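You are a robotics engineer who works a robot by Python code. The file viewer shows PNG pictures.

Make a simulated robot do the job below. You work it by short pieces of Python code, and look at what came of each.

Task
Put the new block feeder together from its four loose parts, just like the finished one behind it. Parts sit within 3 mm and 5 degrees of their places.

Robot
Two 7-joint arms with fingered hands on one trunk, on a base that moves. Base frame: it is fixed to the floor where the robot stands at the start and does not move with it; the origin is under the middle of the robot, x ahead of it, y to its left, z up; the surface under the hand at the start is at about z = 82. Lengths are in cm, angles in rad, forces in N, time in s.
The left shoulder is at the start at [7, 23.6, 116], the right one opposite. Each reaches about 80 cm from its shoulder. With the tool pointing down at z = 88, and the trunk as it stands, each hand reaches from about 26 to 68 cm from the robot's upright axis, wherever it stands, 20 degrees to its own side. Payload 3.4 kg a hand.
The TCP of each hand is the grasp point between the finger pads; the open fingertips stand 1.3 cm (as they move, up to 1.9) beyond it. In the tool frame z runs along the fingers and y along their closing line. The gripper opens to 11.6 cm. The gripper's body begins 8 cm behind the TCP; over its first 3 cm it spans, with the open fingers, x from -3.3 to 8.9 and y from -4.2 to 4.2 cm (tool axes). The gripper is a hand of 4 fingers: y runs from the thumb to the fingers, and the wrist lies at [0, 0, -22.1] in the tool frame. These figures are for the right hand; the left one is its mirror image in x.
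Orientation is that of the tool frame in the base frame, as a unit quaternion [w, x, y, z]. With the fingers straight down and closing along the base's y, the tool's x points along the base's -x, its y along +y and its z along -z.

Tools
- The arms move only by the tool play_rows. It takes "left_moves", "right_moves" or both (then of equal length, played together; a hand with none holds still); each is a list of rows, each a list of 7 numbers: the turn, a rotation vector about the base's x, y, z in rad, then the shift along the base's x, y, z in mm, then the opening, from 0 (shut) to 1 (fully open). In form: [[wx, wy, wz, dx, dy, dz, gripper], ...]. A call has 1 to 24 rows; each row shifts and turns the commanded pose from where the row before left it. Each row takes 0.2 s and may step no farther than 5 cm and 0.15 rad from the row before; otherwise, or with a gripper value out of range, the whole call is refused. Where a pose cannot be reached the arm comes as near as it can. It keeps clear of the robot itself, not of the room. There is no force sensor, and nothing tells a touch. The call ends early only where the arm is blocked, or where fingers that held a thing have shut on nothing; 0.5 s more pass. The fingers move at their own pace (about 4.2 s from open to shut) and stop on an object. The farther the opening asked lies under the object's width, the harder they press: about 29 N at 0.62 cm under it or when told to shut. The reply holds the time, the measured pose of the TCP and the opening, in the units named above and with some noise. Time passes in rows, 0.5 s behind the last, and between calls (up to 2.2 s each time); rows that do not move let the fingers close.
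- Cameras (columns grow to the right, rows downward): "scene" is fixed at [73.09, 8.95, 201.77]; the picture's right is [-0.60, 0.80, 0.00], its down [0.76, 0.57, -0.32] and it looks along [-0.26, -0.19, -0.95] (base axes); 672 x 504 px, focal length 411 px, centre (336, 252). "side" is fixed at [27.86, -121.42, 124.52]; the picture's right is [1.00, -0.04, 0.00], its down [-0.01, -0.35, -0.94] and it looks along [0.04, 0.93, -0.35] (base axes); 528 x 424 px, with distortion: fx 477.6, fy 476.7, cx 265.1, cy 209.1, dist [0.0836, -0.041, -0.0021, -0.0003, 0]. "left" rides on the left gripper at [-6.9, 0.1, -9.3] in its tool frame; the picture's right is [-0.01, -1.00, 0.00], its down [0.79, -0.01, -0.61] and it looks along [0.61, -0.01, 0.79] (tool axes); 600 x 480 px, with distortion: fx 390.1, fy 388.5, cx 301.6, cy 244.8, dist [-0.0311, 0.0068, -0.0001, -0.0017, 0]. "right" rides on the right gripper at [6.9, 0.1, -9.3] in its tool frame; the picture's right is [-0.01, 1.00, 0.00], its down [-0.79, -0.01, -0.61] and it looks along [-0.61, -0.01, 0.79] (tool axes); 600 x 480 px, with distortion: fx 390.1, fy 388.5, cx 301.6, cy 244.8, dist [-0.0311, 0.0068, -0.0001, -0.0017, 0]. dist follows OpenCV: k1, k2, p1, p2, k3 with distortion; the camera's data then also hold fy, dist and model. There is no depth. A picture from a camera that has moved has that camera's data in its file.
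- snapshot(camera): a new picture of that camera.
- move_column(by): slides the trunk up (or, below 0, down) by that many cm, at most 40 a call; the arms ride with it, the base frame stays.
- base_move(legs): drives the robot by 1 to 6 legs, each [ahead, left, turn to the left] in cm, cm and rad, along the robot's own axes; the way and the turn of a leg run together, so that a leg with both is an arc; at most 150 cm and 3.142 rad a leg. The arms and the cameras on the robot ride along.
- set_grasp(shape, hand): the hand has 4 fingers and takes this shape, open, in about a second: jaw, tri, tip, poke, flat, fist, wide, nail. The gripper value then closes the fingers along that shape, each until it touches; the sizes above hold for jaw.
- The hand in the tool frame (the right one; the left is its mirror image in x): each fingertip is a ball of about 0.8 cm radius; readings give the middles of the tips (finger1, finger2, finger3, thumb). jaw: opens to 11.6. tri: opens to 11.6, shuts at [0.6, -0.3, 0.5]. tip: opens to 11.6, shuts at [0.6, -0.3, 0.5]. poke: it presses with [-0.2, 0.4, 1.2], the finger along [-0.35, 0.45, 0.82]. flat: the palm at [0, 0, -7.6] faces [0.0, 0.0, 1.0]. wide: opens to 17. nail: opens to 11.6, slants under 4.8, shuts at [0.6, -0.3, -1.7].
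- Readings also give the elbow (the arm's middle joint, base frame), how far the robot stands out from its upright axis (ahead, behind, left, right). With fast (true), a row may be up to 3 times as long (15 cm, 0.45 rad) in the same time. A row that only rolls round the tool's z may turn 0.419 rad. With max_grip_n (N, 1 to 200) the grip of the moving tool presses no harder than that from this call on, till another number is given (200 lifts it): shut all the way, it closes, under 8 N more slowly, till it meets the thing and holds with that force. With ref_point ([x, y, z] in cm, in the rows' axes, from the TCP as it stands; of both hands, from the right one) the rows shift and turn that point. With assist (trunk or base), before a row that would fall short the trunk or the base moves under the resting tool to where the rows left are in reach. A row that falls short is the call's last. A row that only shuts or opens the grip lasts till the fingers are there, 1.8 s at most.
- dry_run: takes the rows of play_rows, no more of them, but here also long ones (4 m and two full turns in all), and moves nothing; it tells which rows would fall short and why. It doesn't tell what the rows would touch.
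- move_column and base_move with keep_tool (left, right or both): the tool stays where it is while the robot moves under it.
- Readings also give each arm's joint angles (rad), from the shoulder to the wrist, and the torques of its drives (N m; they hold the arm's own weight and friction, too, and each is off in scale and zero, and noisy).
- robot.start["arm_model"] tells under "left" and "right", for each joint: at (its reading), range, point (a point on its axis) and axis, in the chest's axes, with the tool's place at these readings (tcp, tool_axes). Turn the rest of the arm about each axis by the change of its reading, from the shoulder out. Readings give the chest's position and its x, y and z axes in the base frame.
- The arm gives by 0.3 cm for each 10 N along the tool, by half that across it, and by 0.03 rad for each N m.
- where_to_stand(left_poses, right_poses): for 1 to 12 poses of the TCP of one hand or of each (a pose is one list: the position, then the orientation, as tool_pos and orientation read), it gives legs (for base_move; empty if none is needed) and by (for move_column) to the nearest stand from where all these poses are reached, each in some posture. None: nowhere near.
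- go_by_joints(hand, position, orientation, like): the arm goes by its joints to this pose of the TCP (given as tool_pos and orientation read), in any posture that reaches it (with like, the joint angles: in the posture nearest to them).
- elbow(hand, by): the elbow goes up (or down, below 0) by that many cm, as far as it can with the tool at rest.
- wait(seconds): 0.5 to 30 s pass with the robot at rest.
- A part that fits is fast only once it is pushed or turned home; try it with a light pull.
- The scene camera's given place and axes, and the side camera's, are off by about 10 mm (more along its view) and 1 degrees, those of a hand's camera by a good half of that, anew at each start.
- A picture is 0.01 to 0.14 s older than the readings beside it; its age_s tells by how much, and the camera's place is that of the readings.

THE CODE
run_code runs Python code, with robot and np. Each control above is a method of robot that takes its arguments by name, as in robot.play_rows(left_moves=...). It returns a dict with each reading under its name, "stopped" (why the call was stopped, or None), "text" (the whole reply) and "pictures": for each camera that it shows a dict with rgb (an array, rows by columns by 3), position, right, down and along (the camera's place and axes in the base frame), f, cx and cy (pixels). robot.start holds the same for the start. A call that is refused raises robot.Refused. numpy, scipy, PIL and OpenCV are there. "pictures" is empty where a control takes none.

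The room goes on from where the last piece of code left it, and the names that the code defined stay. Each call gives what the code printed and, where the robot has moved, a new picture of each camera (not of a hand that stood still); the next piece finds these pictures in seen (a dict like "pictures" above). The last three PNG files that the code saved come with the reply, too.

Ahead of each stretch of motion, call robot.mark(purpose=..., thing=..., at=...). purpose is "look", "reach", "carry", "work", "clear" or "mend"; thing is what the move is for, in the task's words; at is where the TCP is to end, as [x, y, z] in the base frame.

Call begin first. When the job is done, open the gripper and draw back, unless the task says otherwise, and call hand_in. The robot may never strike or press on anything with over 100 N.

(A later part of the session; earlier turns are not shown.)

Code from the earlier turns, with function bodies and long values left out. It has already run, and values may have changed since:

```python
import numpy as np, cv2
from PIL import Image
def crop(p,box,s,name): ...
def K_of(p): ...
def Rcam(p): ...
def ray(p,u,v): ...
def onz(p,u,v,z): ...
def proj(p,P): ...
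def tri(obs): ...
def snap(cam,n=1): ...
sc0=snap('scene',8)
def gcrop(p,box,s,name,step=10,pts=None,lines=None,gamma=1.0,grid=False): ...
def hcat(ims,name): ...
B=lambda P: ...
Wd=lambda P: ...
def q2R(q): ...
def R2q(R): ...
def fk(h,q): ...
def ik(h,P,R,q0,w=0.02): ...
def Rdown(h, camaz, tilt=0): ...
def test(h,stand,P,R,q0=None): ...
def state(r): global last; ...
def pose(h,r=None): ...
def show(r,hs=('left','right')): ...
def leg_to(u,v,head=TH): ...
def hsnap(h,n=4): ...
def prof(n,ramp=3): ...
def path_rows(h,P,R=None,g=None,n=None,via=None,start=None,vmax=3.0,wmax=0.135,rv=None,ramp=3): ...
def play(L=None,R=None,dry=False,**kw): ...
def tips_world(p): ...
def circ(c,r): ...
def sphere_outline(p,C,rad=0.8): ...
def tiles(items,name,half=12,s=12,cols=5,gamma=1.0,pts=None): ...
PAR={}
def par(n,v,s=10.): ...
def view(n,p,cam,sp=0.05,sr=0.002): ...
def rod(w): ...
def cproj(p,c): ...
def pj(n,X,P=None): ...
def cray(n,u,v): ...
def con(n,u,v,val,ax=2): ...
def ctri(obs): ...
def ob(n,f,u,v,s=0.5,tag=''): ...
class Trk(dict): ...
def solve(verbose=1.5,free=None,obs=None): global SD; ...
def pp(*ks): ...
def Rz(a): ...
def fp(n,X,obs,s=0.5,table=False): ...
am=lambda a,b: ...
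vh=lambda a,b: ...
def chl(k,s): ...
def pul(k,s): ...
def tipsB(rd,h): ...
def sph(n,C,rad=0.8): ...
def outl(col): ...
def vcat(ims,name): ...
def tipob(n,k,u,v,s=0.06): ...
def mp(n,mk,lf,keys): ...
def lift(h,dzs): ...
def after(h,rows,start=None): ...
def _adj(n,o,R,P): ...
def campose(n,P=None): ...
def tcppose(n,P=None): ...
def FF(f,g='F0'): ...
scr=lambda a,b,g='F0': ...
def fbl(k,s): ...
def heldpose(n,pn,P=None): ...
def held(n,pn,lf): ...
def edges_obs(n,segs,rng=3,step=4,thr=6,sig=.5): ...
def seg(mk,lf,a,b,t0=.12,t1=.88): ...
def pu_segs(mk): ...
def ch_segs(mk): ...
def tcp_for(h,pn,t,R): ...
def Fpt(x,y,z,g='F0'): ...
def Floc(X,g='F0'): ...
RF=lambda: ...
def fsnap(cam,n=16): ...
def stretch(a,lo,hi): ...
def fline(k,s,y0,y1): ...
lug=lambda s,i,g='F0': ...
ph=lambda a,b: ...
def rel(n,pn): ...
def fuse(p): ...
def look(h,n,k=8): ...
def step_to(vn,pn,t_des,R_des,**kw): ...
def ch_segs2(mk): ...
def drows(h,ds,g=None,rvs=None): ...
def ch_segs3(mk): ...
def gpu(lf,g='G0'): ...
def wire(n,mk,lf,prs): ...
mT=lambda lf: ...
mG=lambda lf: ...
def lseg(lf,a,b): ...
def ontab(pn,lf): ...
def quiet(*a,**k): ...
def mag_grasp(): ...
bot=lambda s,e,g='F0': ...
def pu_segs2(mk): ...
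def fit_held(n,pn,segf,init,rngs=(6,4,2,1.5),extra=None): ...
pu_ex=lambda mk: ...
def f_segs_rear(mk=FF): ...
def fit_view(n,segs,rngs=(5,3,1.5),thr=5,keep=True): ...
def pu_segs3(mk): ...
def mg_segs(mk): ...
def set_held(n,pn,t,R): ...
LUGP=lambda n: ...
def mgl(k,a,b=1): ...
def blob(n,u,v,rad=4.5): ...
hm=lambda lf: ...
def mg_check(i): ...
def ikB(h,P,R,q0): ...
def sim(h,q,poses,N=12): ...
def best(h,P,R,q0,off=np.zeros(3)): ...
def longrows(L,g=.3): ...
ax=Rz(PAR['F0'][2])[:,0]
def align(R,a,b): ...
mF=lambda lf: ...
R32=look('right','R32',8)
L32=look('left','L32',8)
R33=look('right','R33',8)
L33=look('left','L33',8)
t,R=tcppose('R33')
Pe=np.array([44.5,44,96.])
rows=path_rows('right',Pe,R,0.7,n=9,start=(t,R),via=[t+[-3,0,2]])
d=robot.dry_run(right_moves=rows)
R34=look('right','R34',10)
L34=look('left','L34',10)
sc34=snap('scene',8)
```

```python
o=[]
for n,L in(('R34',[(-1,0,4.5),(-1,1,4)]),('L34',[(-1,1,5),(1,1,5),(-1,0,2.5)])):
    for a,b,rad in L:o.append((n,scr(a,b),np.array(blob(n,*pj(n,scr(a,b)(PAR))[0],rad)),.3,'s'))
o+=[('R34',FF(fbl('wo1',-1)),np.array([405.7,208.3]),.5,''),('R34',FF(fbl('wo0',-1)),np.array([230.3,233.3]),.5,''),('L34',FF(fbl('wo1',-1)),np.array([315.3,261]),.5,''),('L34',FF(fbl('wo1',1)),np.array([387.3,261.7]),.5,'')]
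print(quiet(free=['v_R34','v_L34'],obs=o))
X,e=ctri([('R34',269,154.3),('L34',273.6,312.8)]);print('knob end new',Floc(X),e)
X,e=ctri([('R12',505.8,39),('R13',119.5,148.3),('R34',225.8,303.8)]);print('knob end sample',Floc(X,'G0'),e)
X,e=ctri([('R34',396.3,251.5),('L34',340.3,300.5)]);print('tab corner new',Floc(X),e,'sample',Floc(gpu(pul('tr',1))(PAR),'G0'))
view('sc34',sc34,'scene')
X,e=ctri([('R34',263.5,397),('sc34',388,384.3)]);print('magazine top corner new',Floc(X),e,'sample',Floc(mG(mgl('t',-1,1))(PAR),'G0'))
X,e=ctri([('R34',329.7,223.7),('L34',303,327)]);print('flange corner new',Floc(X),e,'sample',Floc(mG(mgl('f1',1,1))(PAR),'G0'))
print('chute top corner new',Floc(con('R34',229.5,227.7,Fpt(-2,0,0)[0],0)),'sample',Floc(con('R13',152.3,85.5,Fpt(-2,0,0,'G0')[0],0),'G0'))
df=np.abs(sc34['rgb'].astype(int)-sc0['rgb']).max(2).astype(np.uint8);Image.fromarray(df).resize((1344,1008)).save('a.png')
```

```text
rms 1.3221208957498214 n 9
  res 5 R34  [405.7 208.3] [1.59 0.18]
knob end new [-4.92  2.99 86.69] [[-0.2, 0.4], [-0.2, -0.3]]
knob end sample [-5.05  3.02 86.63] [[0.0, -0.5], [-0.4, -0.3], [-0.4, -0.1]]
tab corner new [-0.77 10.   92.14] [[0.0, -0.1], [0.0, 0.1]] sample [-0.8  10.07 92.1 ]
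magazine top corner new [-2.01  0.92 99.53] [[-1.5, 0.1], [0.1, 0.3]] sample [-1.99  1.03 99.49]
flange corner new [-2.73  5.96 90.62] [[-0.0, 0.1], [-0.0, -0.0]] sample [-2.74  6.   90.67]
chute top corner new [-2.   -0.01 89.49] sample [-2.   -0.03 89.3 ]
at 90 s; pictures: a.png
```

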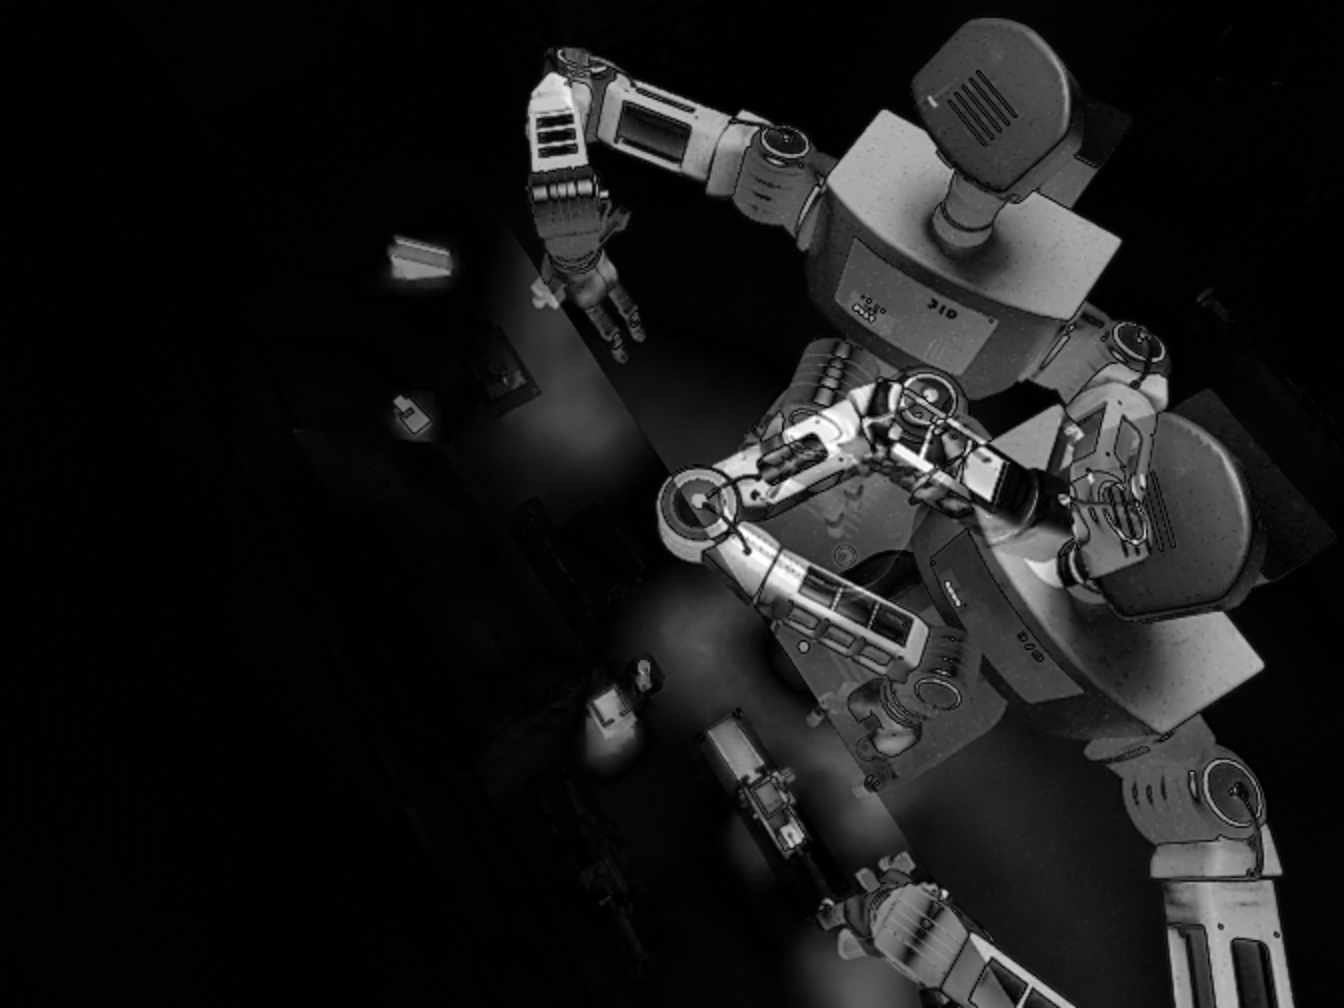

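Request:
hand_in()

```text
Handed in.
```

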